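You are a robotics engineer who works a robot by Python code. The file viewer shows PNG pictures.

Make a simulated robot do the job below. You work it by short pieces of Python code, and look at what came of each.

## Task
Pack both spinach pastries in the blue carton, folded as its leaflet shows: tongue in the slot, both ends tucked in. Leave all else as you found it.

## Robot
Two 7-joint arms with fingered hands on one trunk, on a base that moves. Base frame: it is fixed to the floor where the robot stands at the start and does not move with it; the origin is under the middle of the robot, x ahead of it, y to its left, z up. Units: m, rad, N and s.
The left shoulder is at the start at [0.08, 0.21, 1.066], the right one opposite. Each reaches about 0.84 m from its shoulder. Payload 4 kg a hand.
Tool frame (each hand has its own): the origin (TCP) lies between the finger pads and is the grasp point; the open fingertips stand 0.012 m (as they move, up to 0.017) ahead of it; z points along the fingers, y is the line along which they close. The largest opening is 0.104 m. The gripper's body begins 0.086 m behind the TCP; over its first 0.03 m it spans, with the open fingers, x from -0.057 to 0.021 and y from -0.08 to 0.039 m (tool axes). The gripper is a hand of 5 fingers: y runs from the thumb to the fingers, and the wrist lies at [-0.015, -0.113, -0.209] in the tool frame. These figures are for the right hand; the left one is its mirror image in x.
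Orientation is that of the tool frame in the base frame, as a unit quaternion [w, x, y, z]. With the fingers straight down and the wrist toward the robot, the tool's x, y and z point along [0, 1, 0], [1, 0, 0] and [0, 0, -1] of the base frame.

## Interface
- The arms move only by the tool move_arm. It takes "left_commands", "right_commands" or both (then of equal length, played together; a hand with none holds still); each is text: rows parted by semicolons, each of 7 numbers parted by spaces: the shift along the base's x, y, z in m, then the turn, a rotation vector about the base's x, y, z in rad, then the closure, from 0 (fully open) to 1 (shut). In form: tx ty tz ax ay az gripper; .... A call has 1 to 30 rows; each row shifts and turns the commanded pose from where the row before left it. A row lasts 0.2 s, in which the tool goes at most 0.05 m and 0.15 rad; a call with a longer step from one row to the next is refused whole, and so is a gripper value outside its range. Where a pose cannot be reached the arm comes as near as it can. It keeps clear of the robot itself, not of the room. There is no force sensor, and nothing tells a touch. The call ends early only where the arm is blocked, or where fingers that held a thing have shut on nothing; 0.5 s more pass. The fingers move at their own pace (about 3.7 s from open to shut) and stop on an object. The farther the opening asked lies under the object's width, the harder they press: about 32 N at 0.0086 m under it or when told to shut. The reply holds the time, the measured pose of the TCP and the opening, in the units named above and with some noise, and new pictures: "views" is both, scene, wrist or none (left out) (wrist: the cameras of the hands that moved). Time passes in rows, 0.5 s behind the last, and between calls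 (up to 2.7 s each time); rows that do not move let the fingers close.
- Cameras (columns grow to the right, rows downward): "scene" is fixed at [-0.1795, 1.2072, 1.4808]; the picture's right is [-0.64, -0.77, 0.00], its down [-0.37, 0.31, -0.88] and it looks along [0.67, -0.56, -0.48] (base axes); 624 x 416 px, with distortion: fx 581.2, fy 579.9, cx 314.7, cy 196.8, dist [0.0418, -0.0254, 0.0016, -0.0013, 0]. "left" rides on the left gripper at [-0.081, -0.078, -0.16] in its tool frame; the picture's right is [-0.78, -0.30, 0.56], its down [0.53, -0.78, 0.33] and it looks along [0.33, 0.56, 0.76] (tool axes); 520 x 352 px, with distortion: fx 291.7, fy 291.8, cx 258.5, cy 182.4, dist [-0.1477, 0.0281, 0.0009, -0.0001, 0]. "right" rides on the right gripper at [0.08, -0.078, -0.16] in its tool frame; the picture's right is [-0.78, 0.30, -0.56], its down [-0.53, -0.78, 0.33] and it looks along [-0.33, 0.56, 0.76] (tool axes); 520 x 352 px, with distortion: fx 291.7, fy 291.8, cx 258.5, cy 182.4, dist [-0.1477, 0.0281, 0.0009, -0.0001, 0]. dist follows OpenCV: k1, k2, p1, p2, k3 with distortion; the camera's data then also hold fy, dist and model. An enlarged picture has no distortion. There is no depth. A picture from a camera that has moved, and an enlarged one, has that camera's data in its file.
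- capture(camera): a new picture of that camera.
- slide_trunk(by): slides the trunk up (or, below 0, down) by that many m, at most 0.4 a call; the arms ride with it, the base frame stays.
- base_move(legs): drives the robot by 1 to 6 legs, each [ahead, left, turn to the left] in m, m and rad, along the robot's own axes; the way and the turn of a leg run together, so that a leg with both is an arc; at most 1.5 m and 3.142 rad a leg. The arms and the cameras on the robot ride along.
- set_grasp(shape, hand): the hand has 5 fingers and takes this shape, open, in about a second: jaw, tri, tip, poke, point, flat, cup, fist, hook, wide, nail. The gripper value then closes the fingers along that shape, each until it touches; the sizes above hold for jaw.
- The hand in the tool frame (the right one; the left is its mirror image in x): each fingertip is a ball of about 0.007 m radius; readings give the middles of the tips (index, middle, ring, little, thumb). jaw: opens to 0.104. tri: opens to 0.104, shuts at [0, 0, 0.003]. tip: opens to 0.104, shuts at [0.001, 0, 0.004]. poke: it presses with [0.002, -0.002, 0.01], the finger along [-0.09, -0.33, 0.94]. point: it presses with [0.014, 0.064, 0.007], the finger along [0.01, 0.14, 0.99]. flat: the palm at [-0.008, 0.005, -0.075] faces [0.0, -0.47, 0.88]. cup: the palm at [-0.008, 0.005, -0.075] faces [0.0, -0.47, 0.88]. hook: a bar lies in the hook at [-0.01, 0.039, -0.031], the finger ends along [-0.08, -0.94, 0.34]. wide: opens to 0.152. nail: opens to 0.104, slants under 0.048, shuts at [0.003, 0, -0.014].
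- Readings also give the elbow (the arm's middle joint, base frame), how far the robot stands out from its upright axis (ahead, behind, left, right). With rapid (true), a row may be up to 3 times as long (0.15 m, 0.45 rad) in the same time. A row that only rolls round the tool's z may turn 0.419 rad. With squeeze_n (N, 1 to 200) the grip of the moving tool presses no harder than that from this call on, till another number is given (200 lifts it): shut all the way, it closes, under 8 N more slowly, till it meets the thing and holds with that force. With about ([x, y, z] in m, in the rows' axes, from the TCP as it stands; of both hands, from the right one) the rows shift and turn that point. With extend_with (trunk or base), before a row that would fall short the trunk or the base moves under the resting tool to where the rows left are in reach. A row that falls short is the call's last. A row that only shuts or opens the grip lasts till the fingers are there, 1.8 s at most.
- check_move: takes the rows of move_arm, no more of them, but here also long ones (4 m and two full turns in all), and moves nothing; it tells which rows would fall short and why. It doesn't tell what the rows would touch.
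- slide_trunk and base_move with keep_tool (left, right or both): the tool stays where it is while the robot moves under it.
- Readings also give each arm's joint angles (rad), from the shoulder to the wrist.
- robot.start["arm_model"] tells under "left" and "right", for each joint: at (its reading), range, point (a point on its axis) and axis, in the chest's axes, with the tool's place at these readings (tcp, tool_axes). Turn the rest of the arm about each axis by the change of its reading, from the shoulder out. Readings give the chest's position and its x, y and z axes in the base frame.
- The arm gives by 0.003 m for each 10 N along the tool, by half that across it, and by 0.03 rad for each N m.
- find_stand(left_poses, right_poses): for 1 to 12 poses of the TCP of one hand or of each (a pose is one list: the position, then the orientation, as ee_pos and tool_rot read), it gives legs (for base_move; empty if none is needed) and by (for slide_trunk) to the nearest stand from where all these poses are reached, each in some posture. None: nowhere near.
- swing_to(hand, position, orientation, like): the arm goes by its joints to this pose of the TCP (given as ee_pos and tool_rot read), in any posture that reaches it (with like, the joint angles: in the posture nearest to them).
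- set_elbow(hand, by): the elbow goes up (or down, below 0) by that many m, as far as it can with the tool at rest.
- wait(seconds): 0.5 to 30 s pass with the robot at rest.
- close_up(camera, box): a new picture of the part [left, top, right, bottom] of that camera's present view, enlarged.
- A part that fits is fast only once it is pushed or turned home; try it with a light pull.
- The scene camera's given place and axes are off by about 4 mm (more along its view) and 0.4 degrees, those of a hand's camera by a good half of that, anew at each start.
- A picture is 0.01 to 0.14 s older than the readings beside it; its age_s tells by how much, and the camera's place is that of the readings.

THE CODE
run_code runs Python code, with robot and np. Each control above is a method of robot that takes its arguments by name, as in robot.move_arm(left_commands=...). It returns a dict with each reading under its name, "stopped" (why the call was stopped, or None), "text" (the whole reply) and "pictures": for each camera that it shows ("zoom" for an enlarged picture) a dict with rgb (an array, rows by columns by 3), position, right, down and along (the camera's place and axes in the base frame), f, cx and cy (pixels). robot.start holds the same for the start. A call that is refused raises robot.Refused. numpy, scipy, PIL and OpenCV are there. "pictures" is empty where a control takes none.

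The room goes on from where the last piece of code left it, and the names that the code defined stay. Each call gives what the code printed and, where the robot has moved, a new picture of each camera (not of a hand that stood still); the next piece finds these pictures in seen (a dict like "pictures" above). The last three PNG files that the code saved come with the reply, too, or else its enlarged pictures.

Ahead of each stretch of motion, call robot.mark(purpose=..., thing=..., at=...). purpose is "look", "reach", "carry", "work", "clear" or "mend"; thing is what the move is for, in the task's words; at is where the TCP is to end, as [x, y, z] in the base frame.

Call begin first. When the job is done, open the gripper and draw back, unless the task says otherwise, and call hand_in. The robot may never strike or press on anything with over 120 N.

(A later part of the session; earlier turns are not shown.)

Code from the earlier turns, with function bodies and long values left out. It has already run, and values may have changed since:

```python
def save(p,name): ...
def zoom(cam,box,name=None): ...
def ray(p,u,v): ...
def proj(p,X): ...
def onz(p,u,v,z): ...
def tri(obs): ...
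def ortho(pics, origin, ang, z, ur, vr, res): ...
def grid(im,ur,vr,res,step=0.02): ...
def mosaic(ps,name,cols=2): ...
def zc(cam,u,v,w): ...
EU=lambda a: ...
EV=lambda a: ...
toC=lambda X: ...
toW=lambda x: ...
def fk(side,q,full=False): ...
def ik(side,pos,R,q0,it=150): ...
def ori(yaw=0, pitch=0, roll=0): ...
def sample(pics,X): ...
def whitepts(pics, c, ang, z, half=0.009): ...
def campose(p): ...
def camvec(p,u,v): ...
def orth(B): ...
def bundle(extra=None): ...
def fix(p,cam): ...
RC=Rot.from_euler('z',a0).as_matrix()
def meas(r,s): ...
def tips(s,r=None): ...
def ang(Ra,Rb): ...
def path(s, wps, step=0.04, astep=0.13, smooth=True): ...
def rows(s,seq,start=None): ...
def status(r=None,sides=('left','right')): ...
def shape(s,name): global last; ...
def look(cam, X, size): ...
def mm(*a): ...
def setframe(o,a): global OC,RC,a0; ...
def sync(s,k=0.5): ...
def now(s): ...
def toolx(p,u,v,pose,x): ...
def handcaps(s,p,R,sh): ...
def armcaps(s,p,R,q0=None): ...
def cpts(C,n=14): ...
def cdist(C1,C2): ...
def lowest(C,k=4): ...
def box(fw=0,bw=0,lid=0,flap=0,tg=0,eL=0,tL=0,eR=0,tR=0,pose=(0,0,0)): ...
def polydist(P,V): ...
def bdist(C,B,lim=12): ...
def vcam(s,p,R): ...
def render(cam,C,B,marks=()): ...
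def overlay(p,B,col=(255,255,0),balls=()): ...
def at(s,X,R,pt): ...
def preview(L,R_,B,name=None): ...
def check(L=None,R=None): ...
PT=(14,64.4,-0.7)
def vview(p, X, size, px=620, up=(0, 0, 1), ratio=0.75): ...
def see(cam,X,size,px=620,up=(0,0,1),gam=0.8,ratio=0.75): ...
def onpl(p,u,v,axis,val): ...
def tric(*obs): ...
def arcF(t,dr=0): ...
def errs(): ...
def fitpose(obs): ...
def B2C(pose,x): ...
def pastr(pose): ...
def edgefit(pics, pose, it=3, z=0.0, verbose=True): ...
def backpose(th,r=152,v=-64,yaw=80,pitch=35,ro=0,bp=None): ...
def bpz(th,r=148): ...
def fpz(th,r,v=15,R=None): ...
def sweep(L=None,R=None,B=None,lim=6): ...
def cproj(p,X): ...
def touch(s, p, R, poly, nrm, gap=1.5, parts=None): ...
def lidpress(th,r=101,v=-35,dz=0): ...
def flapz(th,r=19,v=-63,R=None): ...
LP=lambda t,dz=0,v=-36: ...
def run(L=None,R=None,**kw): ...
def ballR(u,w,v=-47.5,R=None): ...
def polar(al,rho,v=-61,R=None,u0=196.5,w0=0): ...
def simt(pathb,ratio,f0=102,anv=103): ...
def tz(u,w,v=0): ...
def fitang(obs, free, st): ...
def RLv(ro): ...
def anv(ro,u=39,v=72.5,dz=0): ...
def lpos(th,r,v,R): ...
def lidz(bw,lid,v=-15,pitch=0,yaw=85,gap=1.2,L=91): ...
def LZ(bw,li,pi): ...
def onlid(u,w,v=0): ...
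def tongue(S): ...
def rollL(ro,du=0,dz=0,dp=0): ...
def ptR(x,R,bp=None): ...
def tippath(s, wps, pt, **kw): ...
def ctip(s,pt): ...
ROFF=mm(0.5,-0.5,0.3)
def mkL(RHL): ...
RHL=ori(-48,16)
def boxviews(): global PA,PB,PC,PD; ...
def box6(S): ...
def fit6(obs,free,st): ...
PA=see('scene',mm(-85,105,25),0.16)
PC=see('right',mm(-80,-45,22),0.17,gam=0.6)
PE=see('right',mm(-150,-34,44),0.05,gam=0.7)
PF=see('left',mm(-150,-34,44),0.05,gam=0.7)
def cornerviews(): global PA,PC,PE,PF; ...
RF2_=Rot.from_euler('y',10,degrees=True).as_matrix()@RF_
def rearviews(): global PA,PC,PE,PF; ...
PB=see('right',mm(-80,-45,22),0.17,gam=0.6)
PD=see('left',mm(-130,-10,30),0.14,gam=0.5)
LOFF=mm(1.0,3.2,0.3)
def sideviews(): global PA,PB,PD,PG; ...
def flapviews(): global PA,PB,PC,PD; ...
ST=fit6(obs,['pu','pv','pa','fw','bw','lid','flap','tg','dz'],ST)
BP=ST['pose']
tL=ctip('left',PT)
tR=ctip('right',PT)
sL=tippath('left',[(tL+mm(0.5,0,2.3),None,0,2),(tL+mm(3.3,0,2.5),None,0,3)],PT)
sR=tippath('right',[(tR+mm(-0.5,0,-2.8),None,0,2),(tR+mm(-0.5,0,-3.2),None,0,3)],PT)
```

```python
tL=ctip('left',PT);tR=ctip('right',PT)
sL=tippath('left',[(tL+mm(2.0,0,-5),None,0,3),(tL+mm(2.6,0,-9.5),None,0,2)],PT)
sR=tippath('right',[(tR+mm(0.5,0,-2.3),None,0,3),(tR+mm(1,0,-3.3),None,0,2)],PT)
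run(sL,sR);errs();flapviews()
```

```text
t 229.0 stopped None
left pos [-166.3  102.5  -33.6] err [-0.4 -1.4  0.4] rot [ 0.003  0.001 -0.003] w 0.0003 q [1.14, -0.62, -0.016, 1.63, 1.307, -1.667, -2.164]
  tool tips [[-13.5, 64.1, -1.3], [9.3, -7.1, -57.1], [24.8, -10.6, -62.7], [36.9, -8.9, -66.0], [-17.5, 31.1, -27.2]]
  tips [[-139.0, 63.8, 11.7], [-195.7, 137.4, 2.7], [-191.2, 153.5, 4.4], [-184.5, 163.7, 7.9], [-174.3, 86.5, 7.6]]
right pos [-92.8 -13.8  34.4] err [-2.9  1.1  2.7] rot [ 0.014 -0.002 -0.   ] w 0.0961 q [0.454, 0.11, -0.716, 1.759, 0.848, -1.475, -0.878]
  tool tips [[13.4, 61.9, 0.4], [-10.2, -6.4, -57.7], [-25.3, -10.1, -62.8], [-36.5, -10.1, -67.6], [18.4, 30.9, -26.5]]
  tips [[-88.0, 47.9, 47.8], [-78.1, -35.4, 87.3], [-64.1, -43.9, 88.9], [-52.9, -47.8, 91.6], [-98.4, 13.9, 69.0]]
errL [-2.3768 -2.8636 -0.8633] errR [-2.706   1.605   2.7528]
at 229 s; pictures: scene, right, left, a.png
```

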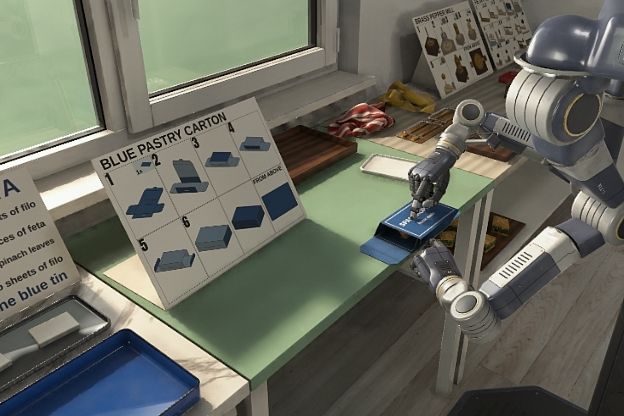

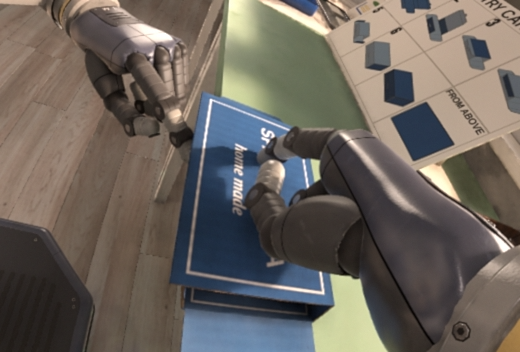

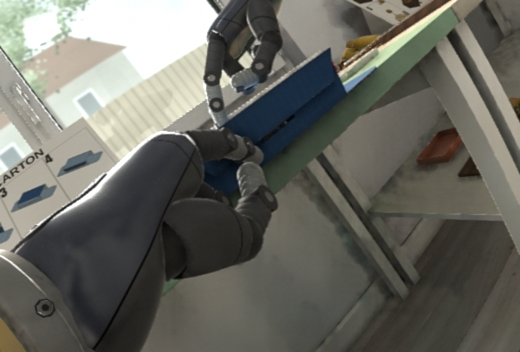

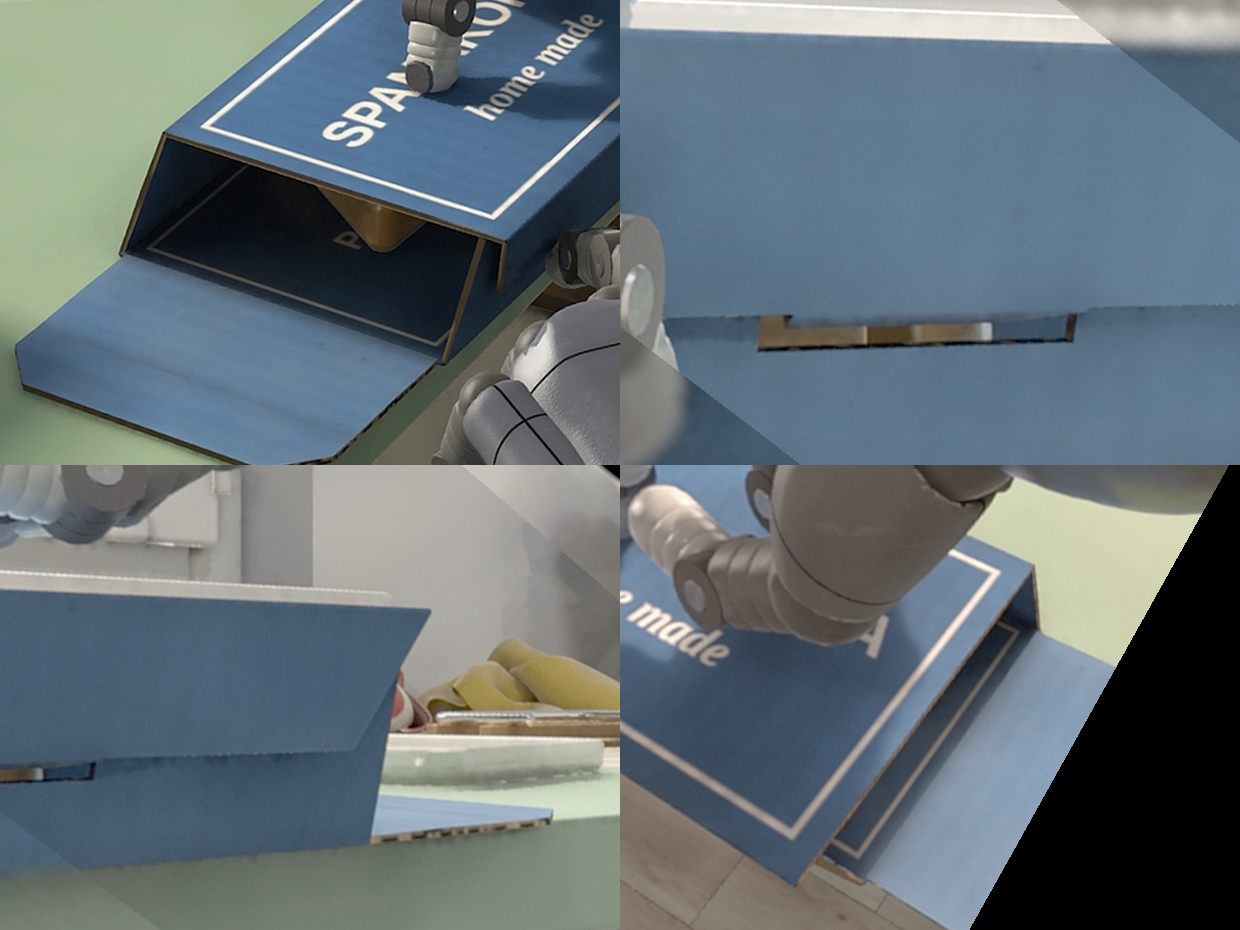

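```python
obs=[(PA,'bw',3,125,252),(PA,'bw',2,168,138),(PA,'lid',2,502,245),(PA,'flap',2,498,291),(PA,'fw',2,480,239),(PA,'fw',3,441,361),(PA,'tL',3,21,384),(PA,'tL',4,15,345),
(PB,'tg',3,791-620,315),(PB,'tg',0,1088-620,308),(PC,'lid',1,425,617-465),(PC,'fw',0,368,838-465),(PC,'tR',1,548,819-465),(PD,'bw',1,1027-620,568-465),(PD,'bw',0,1037-620,629-465),(PD,'lid',1,800-620,884-465),(PD,'fw',0,865-620,881-465)]
ST=fit6(obs,['pu','pv','pa','fw','bw','lid','flap','dz'],ST);BP=ST['pose'];ST.pop('dz');tongue(ST)
tL=ctip('left',PT);tR=ctip('right',PT)
XL=B2C(BP,(-80,-62,51))+LOFF;XR=B2C(BP,(61,-66,10.5))+ROFF;print(XL*1000,XR*1000)
sL=tippath('left',[(tL+mm(-1.5,0,-3),None,0,1),(tL+mm(-16,-2,-2),None,0,1),(B2C(BP,(-88,-12,28))+LOFF,ori(-45,30),0,3),(XL,RHL,0,3)],PT)
sR=tippath('right',[(tR,None,0,1),(tR+mm(2,-2,14),None,0,2),(XR+mm(-6,8,52),RF2_,0,3),(XR+mm(5,0,30),RF2_,0,1),(XR,RF2_,0,2)],PT)
sweep(sL,sR,box(**ST),lim=4);assert check(sL,sR)
robot.mark(purpose='mend',thing="blue carton",at=toW(sR[-1][0]).tolist())
run(sL,sR);errs();cornerviews()
for x in (PE,PF): print(np.round(RC.T@x['along'],2))
```

```text
{'pu': -75.9, 'pv': 25.1, 'pa': -1.6, 'fw': 75.4, 'bw': 109.8, 'lid': 70.8, 'flap': 107.1, 'dz': -0.5} res mm [-0.9, 0.3, -0.1, -1.6, 0.9, 0.1, 0.5, 1.3, 0.4, -0.7, 0.1, 0.3, 0.3, 1.0, -0.1, 0.8, -0.7, -0.4, -1.2, -0.4, -0.1, -0.7, -1.1, -0.3, -0.7, 0.3, 2.1, 0.1, 1.0, 0.3, -0.7, 0.9, -0.3, 0.4]
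flap crease [-67.4 -79.7  41.8] tip along wall 16.6 inside by 5.5
[-156.524   -31.4573   51.3   ] [-16.1851 -42.994   10.8   ]
0 {'flap': (2.8, 'l_idx2')} {'lid': (-3.8, 'r_idx2')}
1 {'lid': (2.8, 'r_idx2')}
min LR (53.8, 'l_idx2', 'r_idx2', 0) end q {'left': array([-0.1 , -0.72, -0.1 ,  2.22,  0.66, -0.84, -0.98]), 'right': array([ 0.83,  0.68, -1.33,  1.29,  1.48, -1.29, -0.93])}
every row is in reach
t 232.0 stopped None
left pos [-188.2   20.8   34.2] err [-0.8 -3.   1.4] rot [0.002 0.004 0.004] w 0.0003 q [1.292, -1.126, -0.438, 2.239, 0.478, -1.487, -1.99]
  tool tips [[-14.3, 62.8, 0.4], [9.3, -7.1, -57.1], [24.8, -10.6, -62.7], [36.9, -8.9, -66.0], [-17.5, 31.1, -27.2]]
  tips [[-158.0, -33.7, 50.9], [-196.2, 43.6, 87.3], [-188.0, 57.6, 91.7], [-178.6, 65.2, 95.3], [-185.9, -7.7, 68.9]]
right pos [ -23.9 -107.8   -3.5] err [-0.2 -0.6 -1.2] rot [-0.     0.002 -0.001] w 0.0 q [0.531, 0.419, -0.653, 1.309, 1.079, -1.588, -1.012]
  tool tips [[13.4, 61.9, 0.4], [-10.2, -6.4, -57.7], [-25.3, -10.1, -62.8], [-36.5, -10.1, -67.6], [18.4, 30.9, -26.5]]
  tips [[-16.9, -45.9, 8.0], [0.0, -128.7, 46.2], [14.0, -137.1, 45.4], [25.5, -141.0, 46.1], [-23.3, -79.6, 31.2]]
errL [-3.4701 -3.8814  0.7802] errR [ 0.5783 -0.5409 -0.1194]
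[-0.37  0.76 -0.54]
[ 0.77 -0.39 -0.51]
at 232 s; pictures: scene, right, left, a.png
```

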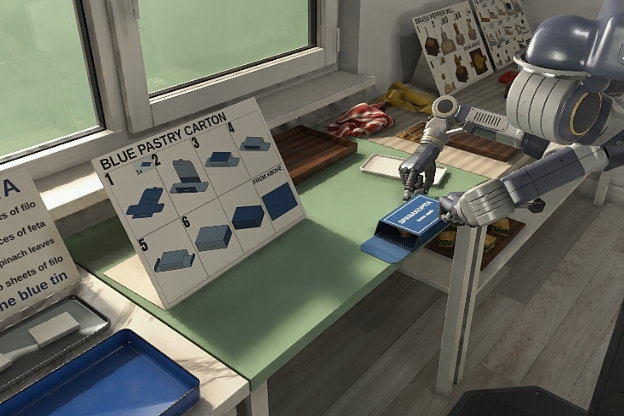

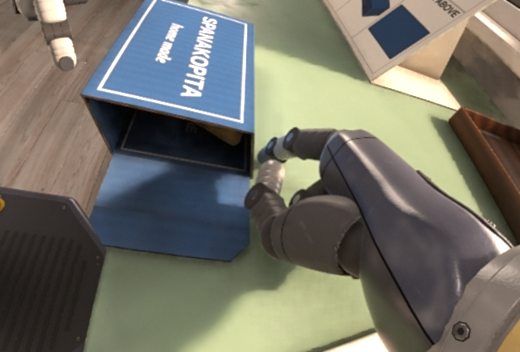

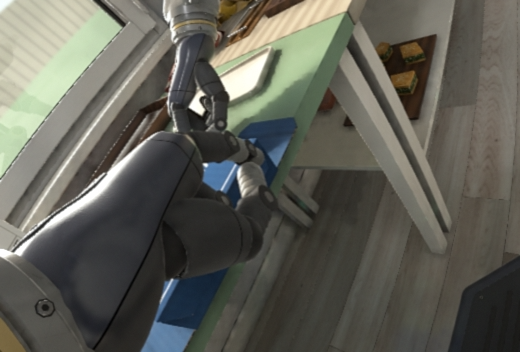

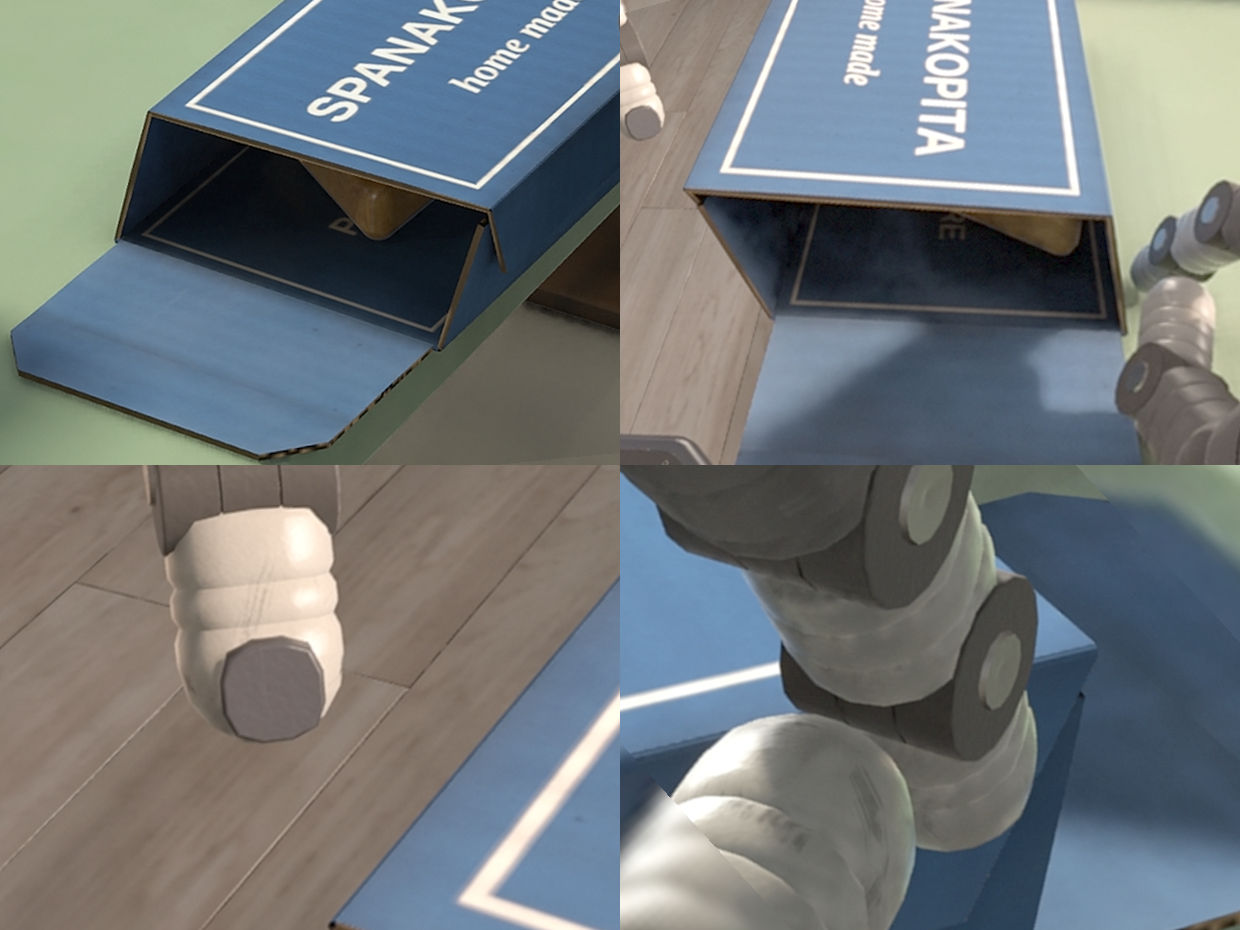

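```python
obs=[(PA,'bw',3,120,240),(PA,'bw',2,152,117),(PA,'lid',2,487,213),(PA,'flap',2,503,273),(PA,'fw',2,477,227),(PA,'fw',3,437,347),(PA,'tL',3,18,372),(PA,'tL',4,11,334),(PA,'tL',1,331,441),(PA,'tL',2,261,454),
(PC,'bw',1,1106-620,220),(PC,'bw',0,1122-620,332),(PC,'lid',1,690-620,195),(PC,'fw',0,776-620,316),(PC,'fw',1,706-620,204)]
ST=fit6(obs,['pu','pv','pa','fw','bw','lid','flap','dz'],ST);BP=ST['pose'];ST.pop('dz');tongue(ST);print(np.round(box(**ST)['lid']*1000,1))
mosaic([see('left',B2C(BP,(-58,0,20)),0.08,gam=0.5),see('right',B2C(BP,(-50,-20,15)),0.08,gam=0.35)],'a.png',2)
```

```text
{'pu': -73.0, 'pv': 20.6, 'pa': -1.1, 'fw': 75.6, 'bw': 105.3, 'lid': 73.7, 'flap': 96.6, 'dz': -0.8} res mm [-1.0, 0.1, -0.2, -1.4, 0.9, 0.2, -0.1, 0.3, 0.1, -1.6, 0.2, 0.1, 0.2, 0.8, -0.1, 0.4, -0.7, 1.2, -0.7, 1.3, 0.5, -1.4, 1.1, 0.6, -1.0, -0.1, -0.8, 0.9, -0.5, 0.5]
flap crease [-64.  -79.7  45.7] tip along wall 17.6 inside by 3.5
[[ -37.   -59.8   43.9]
 [-138.5  -57.9   45.7]
 [-135.4  101.5   45.7]
 [ -34.    99.6   43.9]]
at 232 s; pictures: a.png
```

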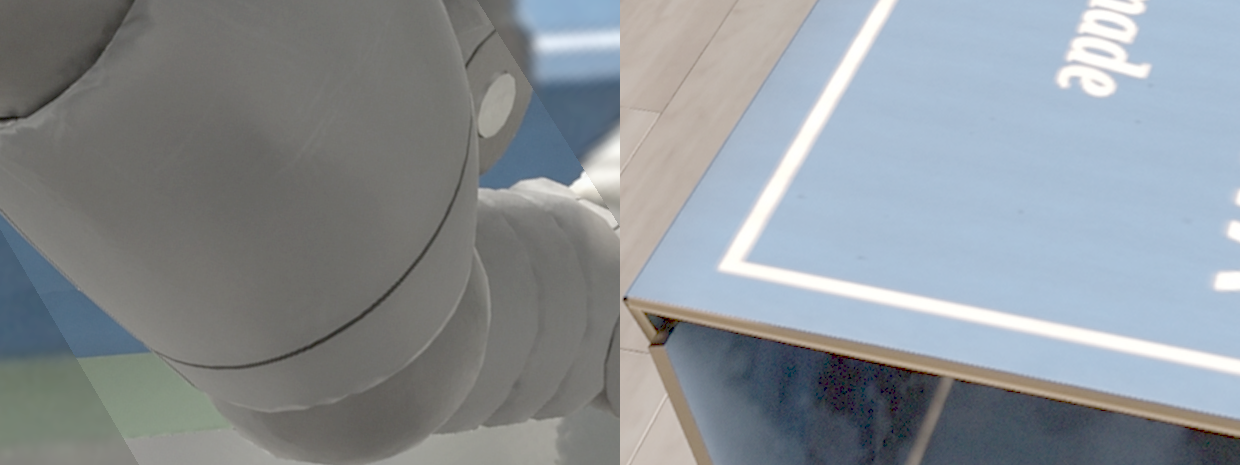

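```python
tL=ctip('left',PT);tR=ctip('right',PT)
sL=tippath('left',[(tL+mm(12,-7,-2.4),None,0,3),(tL+mm(16,-7.7,-5.2),None,0,3),(tL+mm(20.5,-8.5,-5.6),None,0,3)],PT)
sR=tippath('right',[(tR+mm(-1,1,1.5),None,0,3),(tR+mm(-8,3,1.8),None,0,6)],PT)
run(sL,sR);errs();cornerviews()
```

```text
t 234.3 stopped None
left pos [-169.4   10.5   27.5] err [-2.5 -4.8  0.3] rot [-0.003  0.002 -0.003] w 0.0959 q [1.297, -1.082, -0.525, 2.178, 0.435, -1.44, -1.93]
  tool tips [[-15.4, 58.6, 0.7], [9.3, -7.1, -57.1], [24.8, -10.6, -62.7], [36.9, -8.9, -66.0], [-17.5, 31.1, -27.2]]
  tips [[-143.2, -41.9, 43.1], [-177.4, 33.6, 80.4], [-169.1, 47.6, 84.8], [-159.6, 55.2, 88.4], [-167.5, -17.8, 62.3]]
right pos [ -31.3 -104.7   -1.5] err [ 0.3 -0.5 -1. ] rot [-0.001  0.    -0.007] w 0.0962 q [0.543, 0.387, -0.654, 1.347, 1.061, -1.592, -1.0]
  tool tips [[12.7, 64.7, -0.8], [-10.2, -6.4, -57.7], [-25.3, -10.1, -62.8], [-36.5, -10.1, -67.6], [18.4, 30.9, -26.5]]
  tips [[-22.1, -40.6, 11.2], [-7.6, -125.6, 48.3], [6.3, -134.2, 47.5], [17.8, -138.1, 48.3], [-30.6, -76.4, 33.1]]
errL [-3.6008 -4.6546  0.0429] errR [ 0.2524  0.3455 -0.7468]
at 234 s; pictures: scene, right, left, a.png
```

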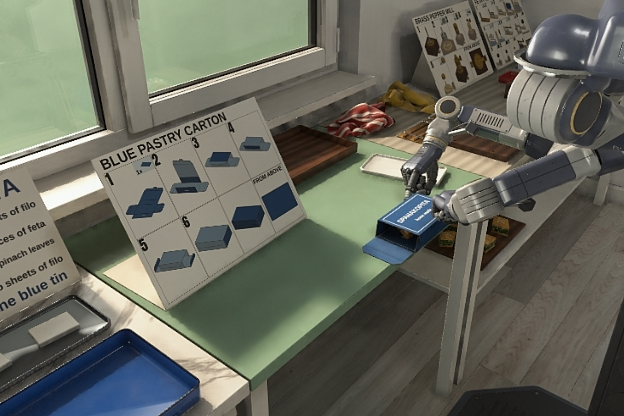

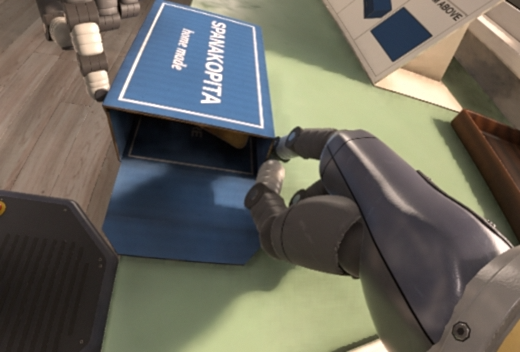

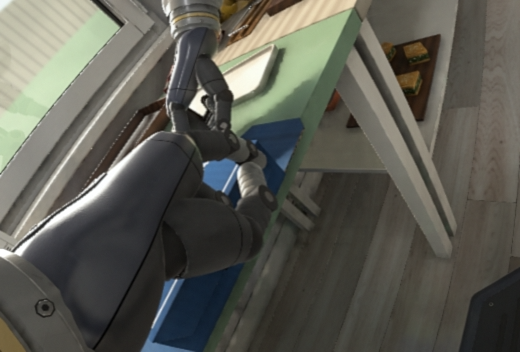

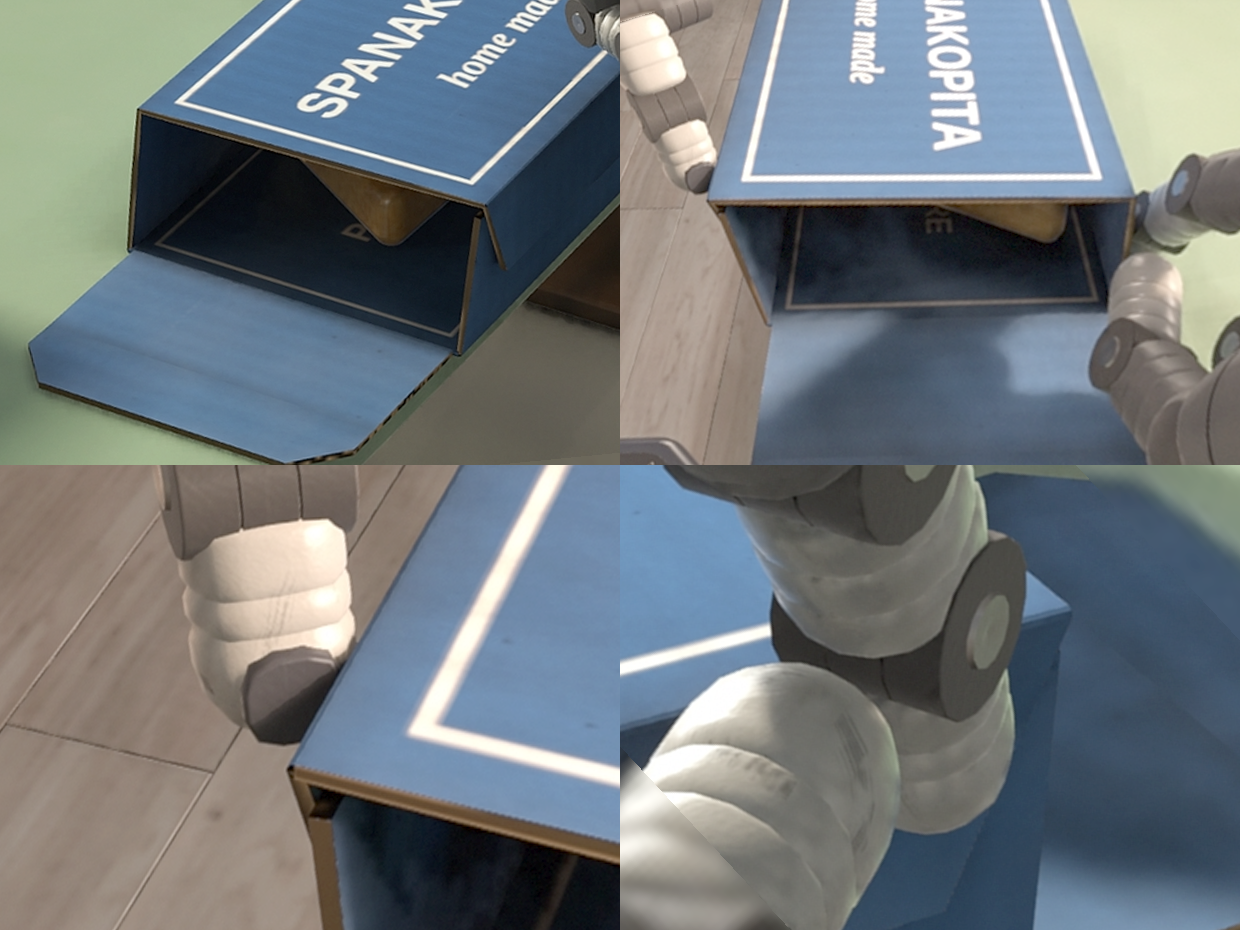

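```python
obs=[(PA,'bw',3,133,249),(PA,'bw',2,142,113),(PA,'lid',2,481,210),(PA,'flap',2,503,271),(PA,'fw',2,473,220),(PA,'fw',3,455,353),(PA,'tL',3,39,382),(PA,'tL',4,29,343),(PA,'tL',1,357,448),
(PC,'bw',1,1131-620,201),(PE,'lid',1,300,779-465),(PC,'fw',0,772-620,321),(PE,'fw',1,331,819-465)]
S6=fit6(obs,['pu','pv','pa','tv','dz','fw','bw','lid','flap'],ST);tongue({k:v for k,v in S6.items() if k not in('tv','dz')});print(np.round(box6(S6)['lid']*1000,1),np.round(box6(S6)['base']*1000,1))
mosaic([see('scene',B2C(BP,(-58,0,20)),0.08,gam=0.5),see('left',B2C(BP,(-58,20,20)),0.1,gam=0.5)],'a.png',2)
```

```text
{'pu': -76.5, 'pv': 21.9, 'pa': 0.3, 'tv': 0.2, 'dz': -0.5, 'fw': 84.2, 'bw': 96.2, 'lid': 83.4, 'flap': 91.8} res mm [-1.1, 0.3, -0.3, -1.0, 1.0, -0.4, -0.0, 0.1, 0.3, -1.6, 0.4, -0.2, -0.3, 1.2, -0.3, 1.1, -1.3, 1.1, 0.6, -0.8, -0.7, 0.3, -0.8, 1.3, -0.2, -0.3]
flap crease [-56.9 -79.7  46. ] tip along wall 16.8 inside by 5.8
[[ -31.3  -57.6   44.5]
 [-132.8  -58.1   45.7]
 [-133.7  101.3   45.7]
 [ -32.2  101.8   44.5]] [[-125.6  -58.1   -0.4]
 [ -26.6  -57.5   -0.7]
 [ -27.5  101.9   -0.7]
 [-126.5  101.3   -0.4]]
at 234 s; pictures: a.png
```

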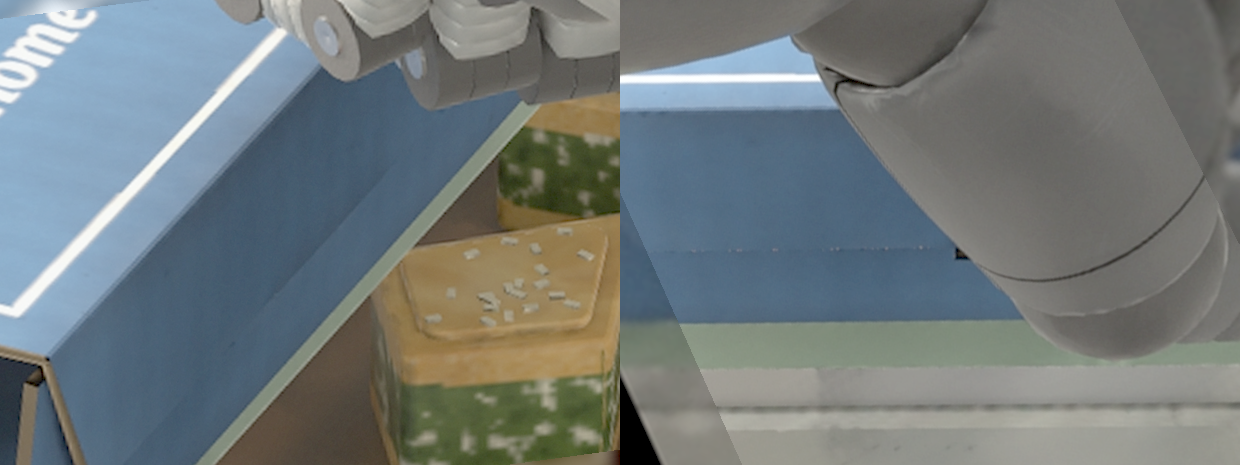

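```python
tL=ctip('left',PT)
sL=tippath('left',[(tL+mm(2.5,0,0),None,0,2)],PT)
run(sL,None);errs();cornerviews();status(None,['right'])
```

```text
t 235.2 stopped None
left pos [-169.4   11.4   28.7] err [-4.9 -3.9  1.5] rot [-0.004  0.002 -0.014] w 0.0 q [1.299, -1.075, -0.536, 2.176, 0.428, -1.449, -1.923]
  tool tips [[-14.9, 63.8, 0.0], [9.3, -7.1, -57.1], [24.8, -10.6, -62.7], [36.9, -8.9, -66.0], [-17.5, 31.1, -27.2]]
  tips [[-140.2, -44.5, 46.5], [-177.1, 34.7, 81.6], [-168.7, 48.6, 85.9], [-159.1, 56.1, 89.5], [-167.7, -16.9, 63.6]]
errL [-4.7351 -6.9755  1.7482] errR [ 2.4324 -0.0429 -1.9376]
t 235.2 stopped None
right pos [ -30.3 -105.5   -1.6] err [ 1.3 -1.3 -1.1] rot [-0.     0.001 -0.016] w 0.0962 q [0.543, 0.387, -0.654, 1.347, 1.059, -1.588, -0.995]
  tool tips [[13.2, 63.8, -0.4], [-10.2, -6.4, -57.7], [-25.3, -10.1, -62.8], [-36.5, -10.1, -67.6], [18.4, 30.9, -26.5]]
  tips [[-21.5, -42.1, 10.8], [-6.8, -126.7, 48.1], [7.1, -135.3, 47.4], [18.5, -139.4, 48.1], [-29.4, -77.2, 33.0]]
at 235 s; pictures: scene, left, a.png
```

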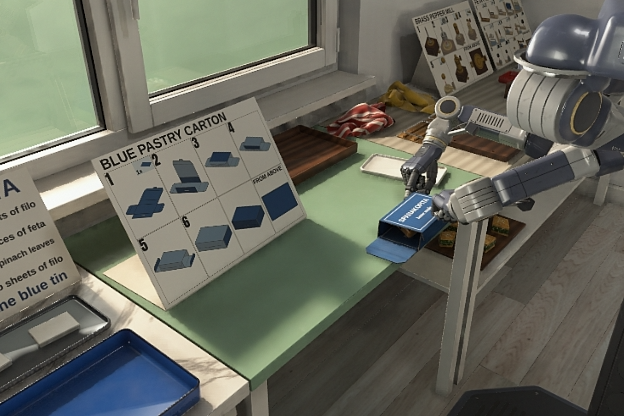

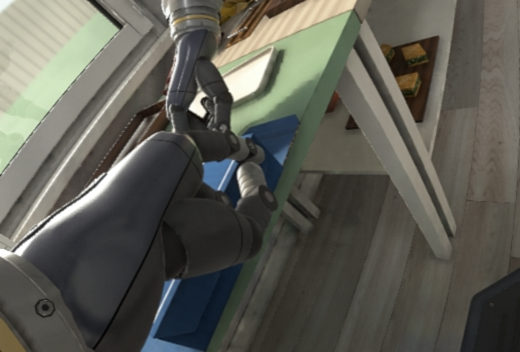

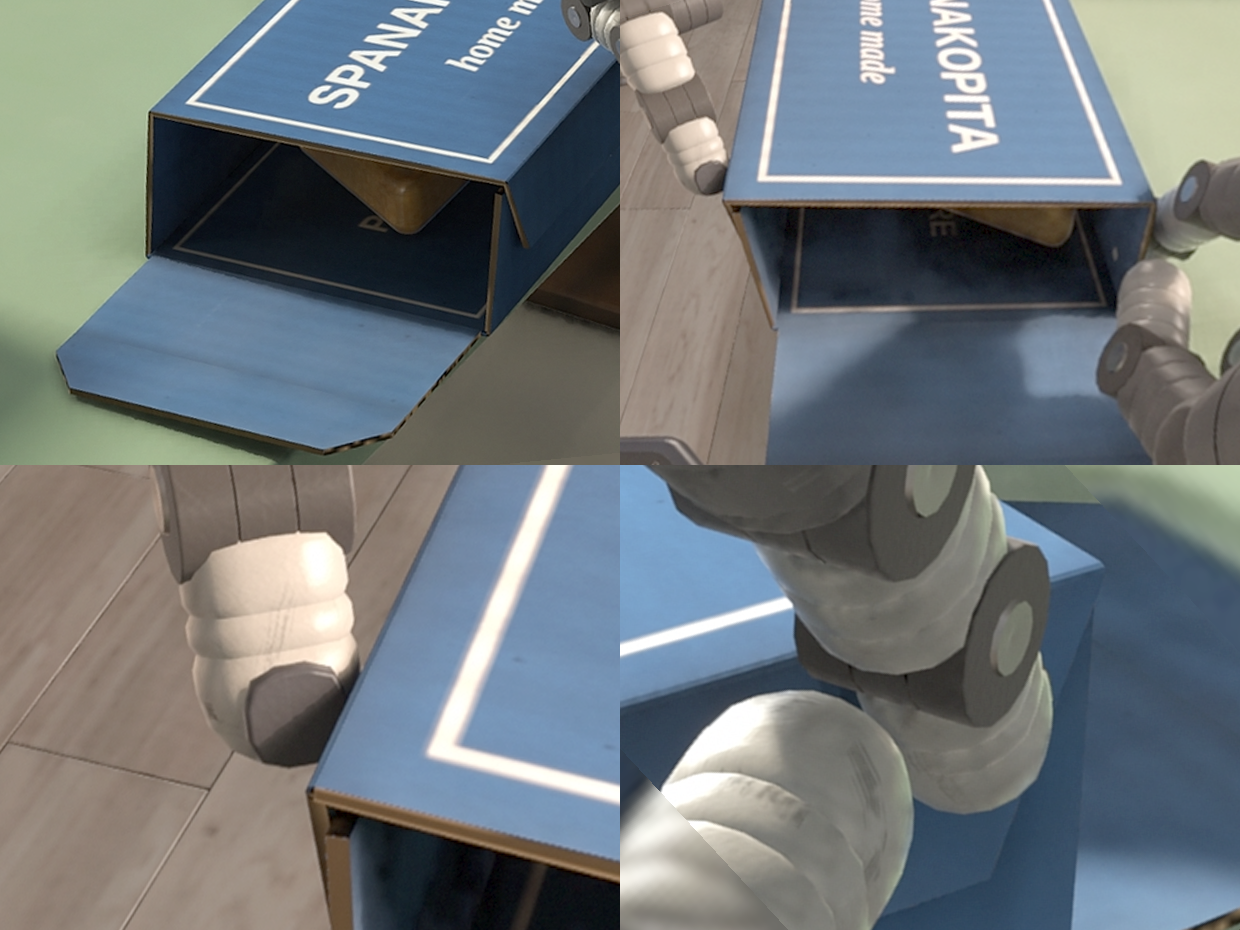

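```python
tL=ctip('left',PT);tR=ctip('right',PT)
sL=tippath('left',[(tL+mm(-4,2.5,-2),None,0,2),(tL+mm(-12,3,0),None,0,2),(tL+mm(-11,3,4.2),None,0,1)],PT)
sR=tippath('right',[(tR+mm(2,-1,0),None,0,2),(tR+mm(6,-1,0),None,0,2)],PT)
run(sL,sR);errs();cornerviews()
for x in (PE,PF): print(np.round(RC.T@x['along'],2))
```

```text
t 236.8 stopped None
left pos [-177.3   15.7   30.8] err [-1.9 -2.6 -0.6] rot [ 0.001  0.003 -0.   ] w 0.0959 q [1.309, -1.114, -0.489, 2.204, 0.443, -1.461, -1.97]
  tool tips [[-11.1, 62.4, 0.7], [9.3, -7.1, -57.1], [24.8, -10.6, -62.7], [36.9, -8.9, -66.0], [-17.5, 31.1, -27.2]]
  tips [[-145.3, -36.5, 47.2], [-185.3, 38.6, 83.8], [-177.1, 52.7, 88.2], [-167.6, 60.2, 91.8], [-175.2, -12.7, 65.5]]
right pos [ -26.7 -105.7   -0.8] err [-1.1 -0.6 -0.3] rot [-0.002  0.002 -0.003] w 0.0 q [0.532, 0.408, -0.653, 1.326, 1.072, -1.592, -1.002]
  tool tips [[16.8, 59.6, 0.9], [-10.2, -6.4, -57.7], [-25.3, -10.1, -62.8], [-36.5, -10.1, -67.6], [18.4, 30.9, -26.5]]
  tips [[-23.6, -45.0, 11.0], [-2.9, -126.6, 48.9], [11.1, -135.0, 48.2], [22.6, -138.9, 48.9], [-26.1, -77.4, 33.8]]
errL [-1.9964 -5.4819 -0.9482] errR [-0.6542  0.2698 -0.864 ]
[-0.3   0.75 -0.58]
[ 0.77 -0.38 -0.51]
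at 237 s; pictures: scene, right, left, a.png
```

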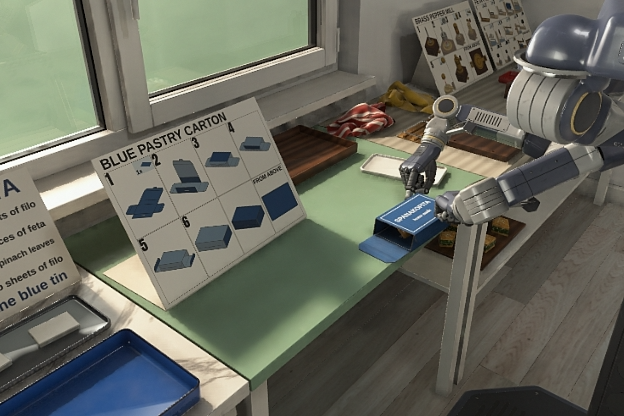

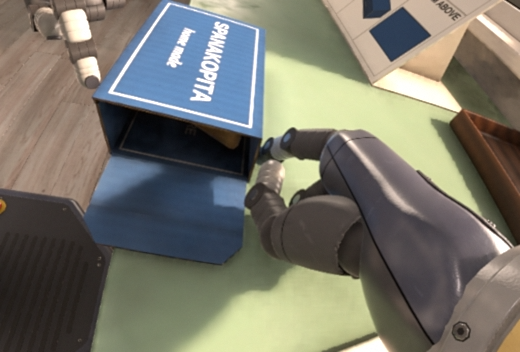

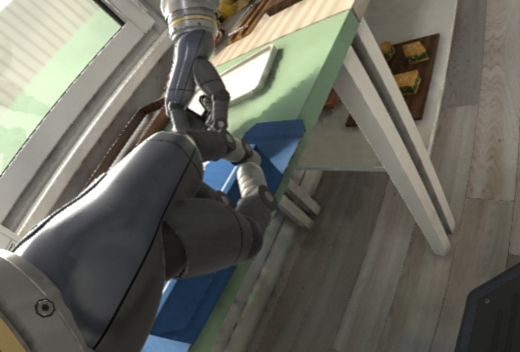

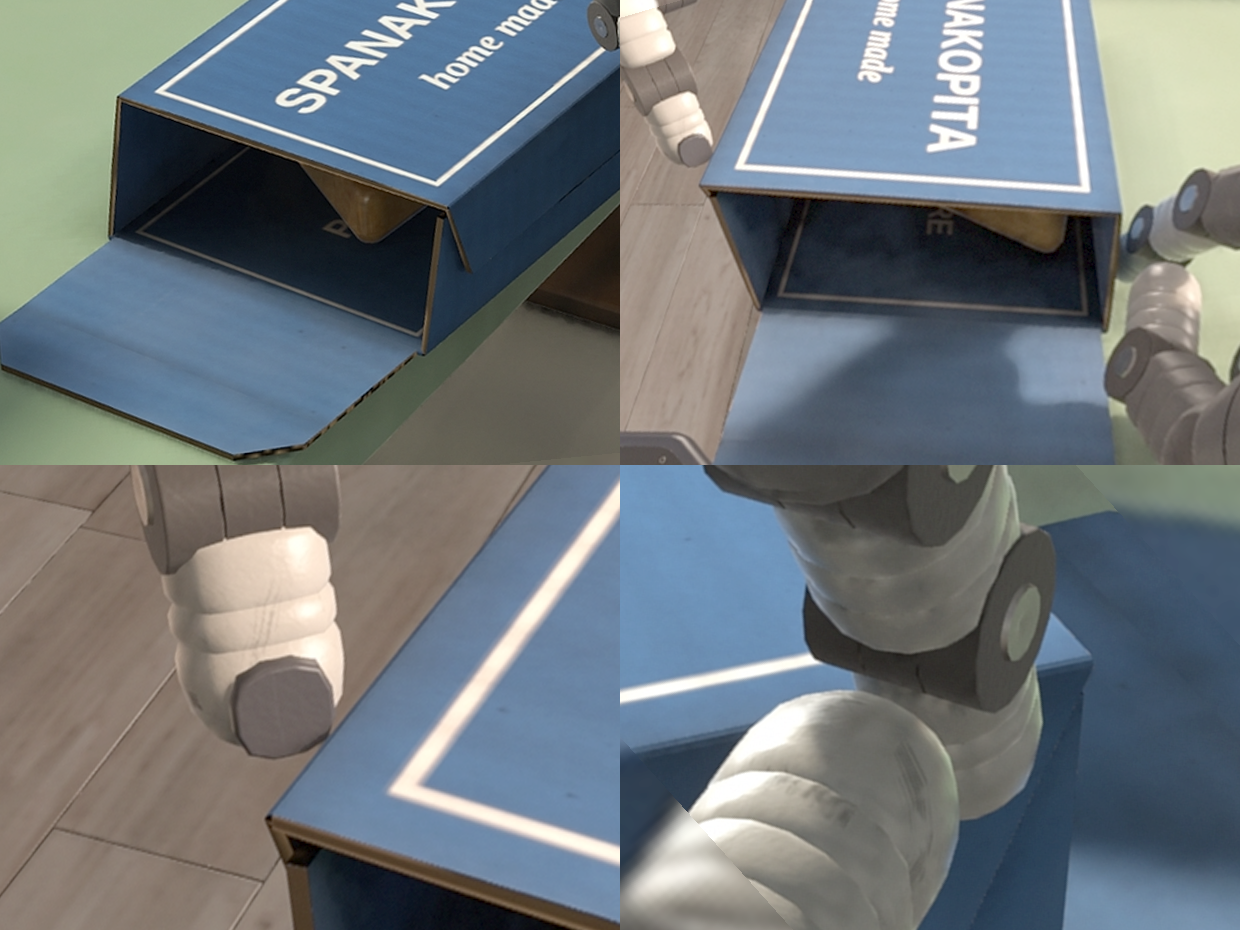

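```python
tL=ctip('left',PT);tR=ctip('right',PT);print(tL*1000,tR*1000)
sL=tippath('left',[(tL+mm(2.5,0,1.3),None,0,1),(tL+mm(7,-0.5,0.7),None,0,2),(tL+mm(14.3,-2,-1.8),None,0,4)],PT)
sR=tippath('right',[(tR+mm(-1,0,0),None,0,1),(tR+mm(-8,2.5,0),None,0,6)],PT)
run(sL,sR);errs();cornerviews()
```

```text
[-144.524   -36.9573   49.9   ] [-18.1851 -40.994   12.6   ]
t 238.8 stopped None
left pos [-164.    11.9   31.1] err [-2.9 -4.4  1.5] rot [-0.006  0.    -0.01 ] w 0.0959 q [1.309, -1.065, -0.553, 2.18, 0.422, -1.459, -1.908]
  tool tips [[-15.2, 61.1, -0.8], [9.3, -7.1, -57.1], [24.8, -10.6, -62.7], [36.9, -8.9, -66.0], [-17.5, 31.1, -27.2]]
  tips [[-136.6, -41.9, 49.1], [-171.9, 35.3, 83.9], [-163.5, 49.2, 88.3], [-154.0, 56.7, 91.8], [-162.3, -16.3, 66.0]]
right pos [ -32.4 -103.8   -1.1] err [ 1.2 -1.1 -0.6] rot [-0.003  0.001 -0.015] w 0.0959 q [0.543, 0.38, -0.654, 1.358, 1.056, -1.592, -0.993]
  tool tips [[12.0, 64.8, -0.9], [-10.2, -6.4, -57.7], [-25.3, -10.1, -62.8], [-36.5, -10.1, -67.6], [18.4, 30.9, -26.5]]
  tips [[-22.0, -39.9, 11.4], [-8.8, -124.9, 48.7], [5.1, -133.5, 47.9], [16.5, -137.5, 48.7], [-31.4, -75.5, 33.5]]
errL [-2.0351 -5.55    1.8977] errR [ 1.4126 -0.5929 -0.9876]
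at 239 s; pictures: scene, right, left, a.png
```

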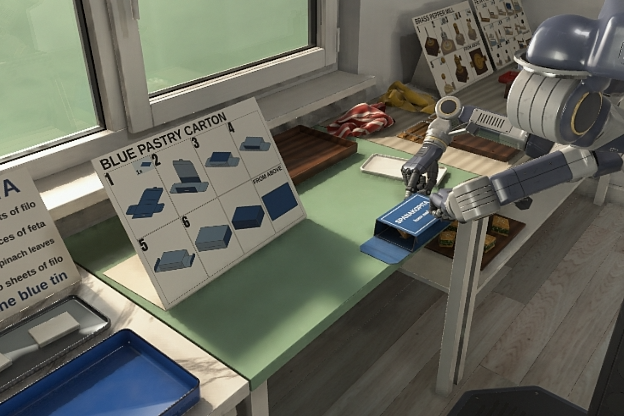

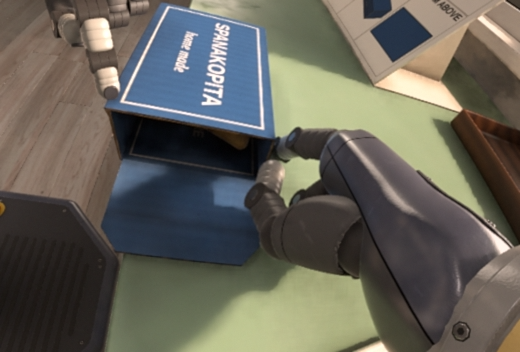

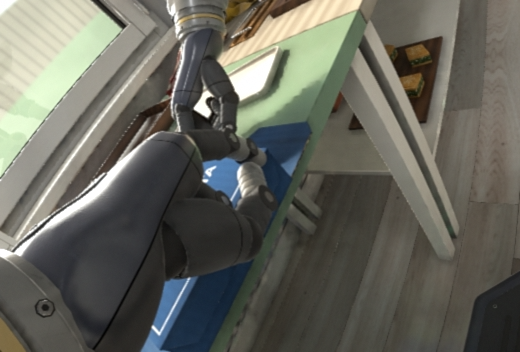

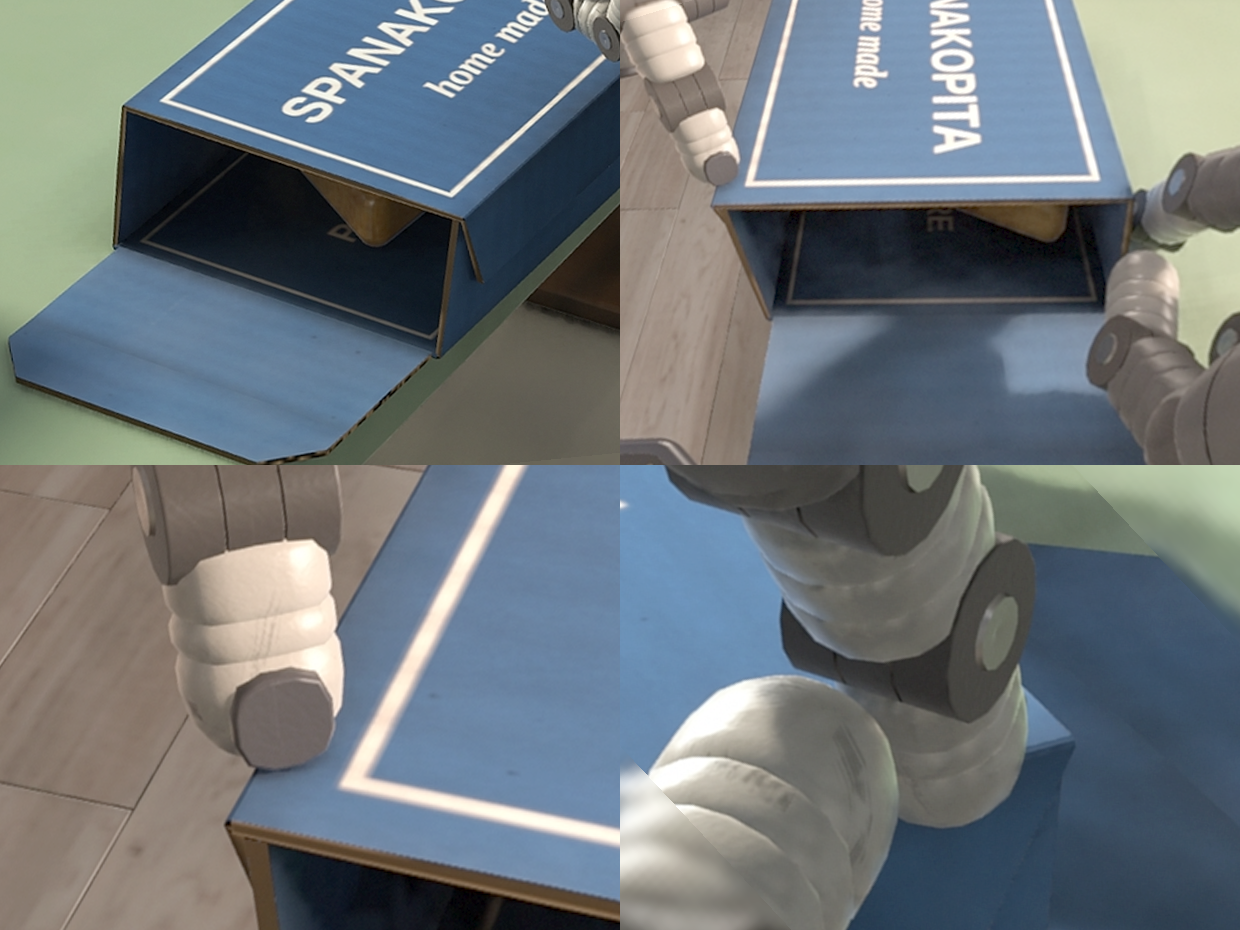

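```python
tL=ctip('left',PT);tR=ctip('right',PT)
sL=tippath('left',[(tL+mm(0,0,-3.5),None,0,2),(tL+mm(1.5,0,-4.3),None,0,2)],PT)
sR=tippath('right',[(tR,None,0,2),(tR+mm(-1.5,0,0),None,0,2)],PT)
run(sL,sR);errs();cornerviews()
```

```text
t 240.1 stopped None
left pos [-161.    10.8   28.6] err [-1.4 -5.4  3.3] rot [-0.011 -0.005 -0.007] w 0.0001 q [1.309, -1.058, -0.55, 2.166, 0.435, -1.456, -1.913]
  tool tips [[-12.1, 66.6, -2.9], [9.3, -7.1, -57.1], [24.8, -10.6, -62.7], [36.9, -8.9, -66.0], [-17.5, 31.1, -27.2]]
  tips [[-128.2, -44.2, 50.6], [-169.3, 34.5, 81.3], [-161.0, 48.5, 85.6], [-151.5, 56.0, 89.2], [-159.4, -17.1, 63.7]]
right pos [ -34.3 -102.6    0.1] err [0.8 0.1 0.6] rot [-0.003 -0.001 -0.015] w 0.0 q [0.545, 0.374, -0.654, 1.37, 1.051, -1.593, -0.986]
  tool tips [[16.4, 61.3, -0.2], [-10.2, -6.4, -57.7], [-25.3, -10.1, -62.8], [-36.5, -10.1, -67.6], [18.4, 30.9, -26.5]]
  tips [[-29.2, -40.7, 12.9], [-10.8, -123.7, 49.9], [3.0, -132.3, 49.2], [14.5, -136.4, 50.0], [-33.4, -74.3, 34.7]]
errL [-3.0524 -5.1356  2.9958] errR [ 1.7725  0.3375 -0.037 ]
at 240 s; pictures: scene, right, left, a.png
```

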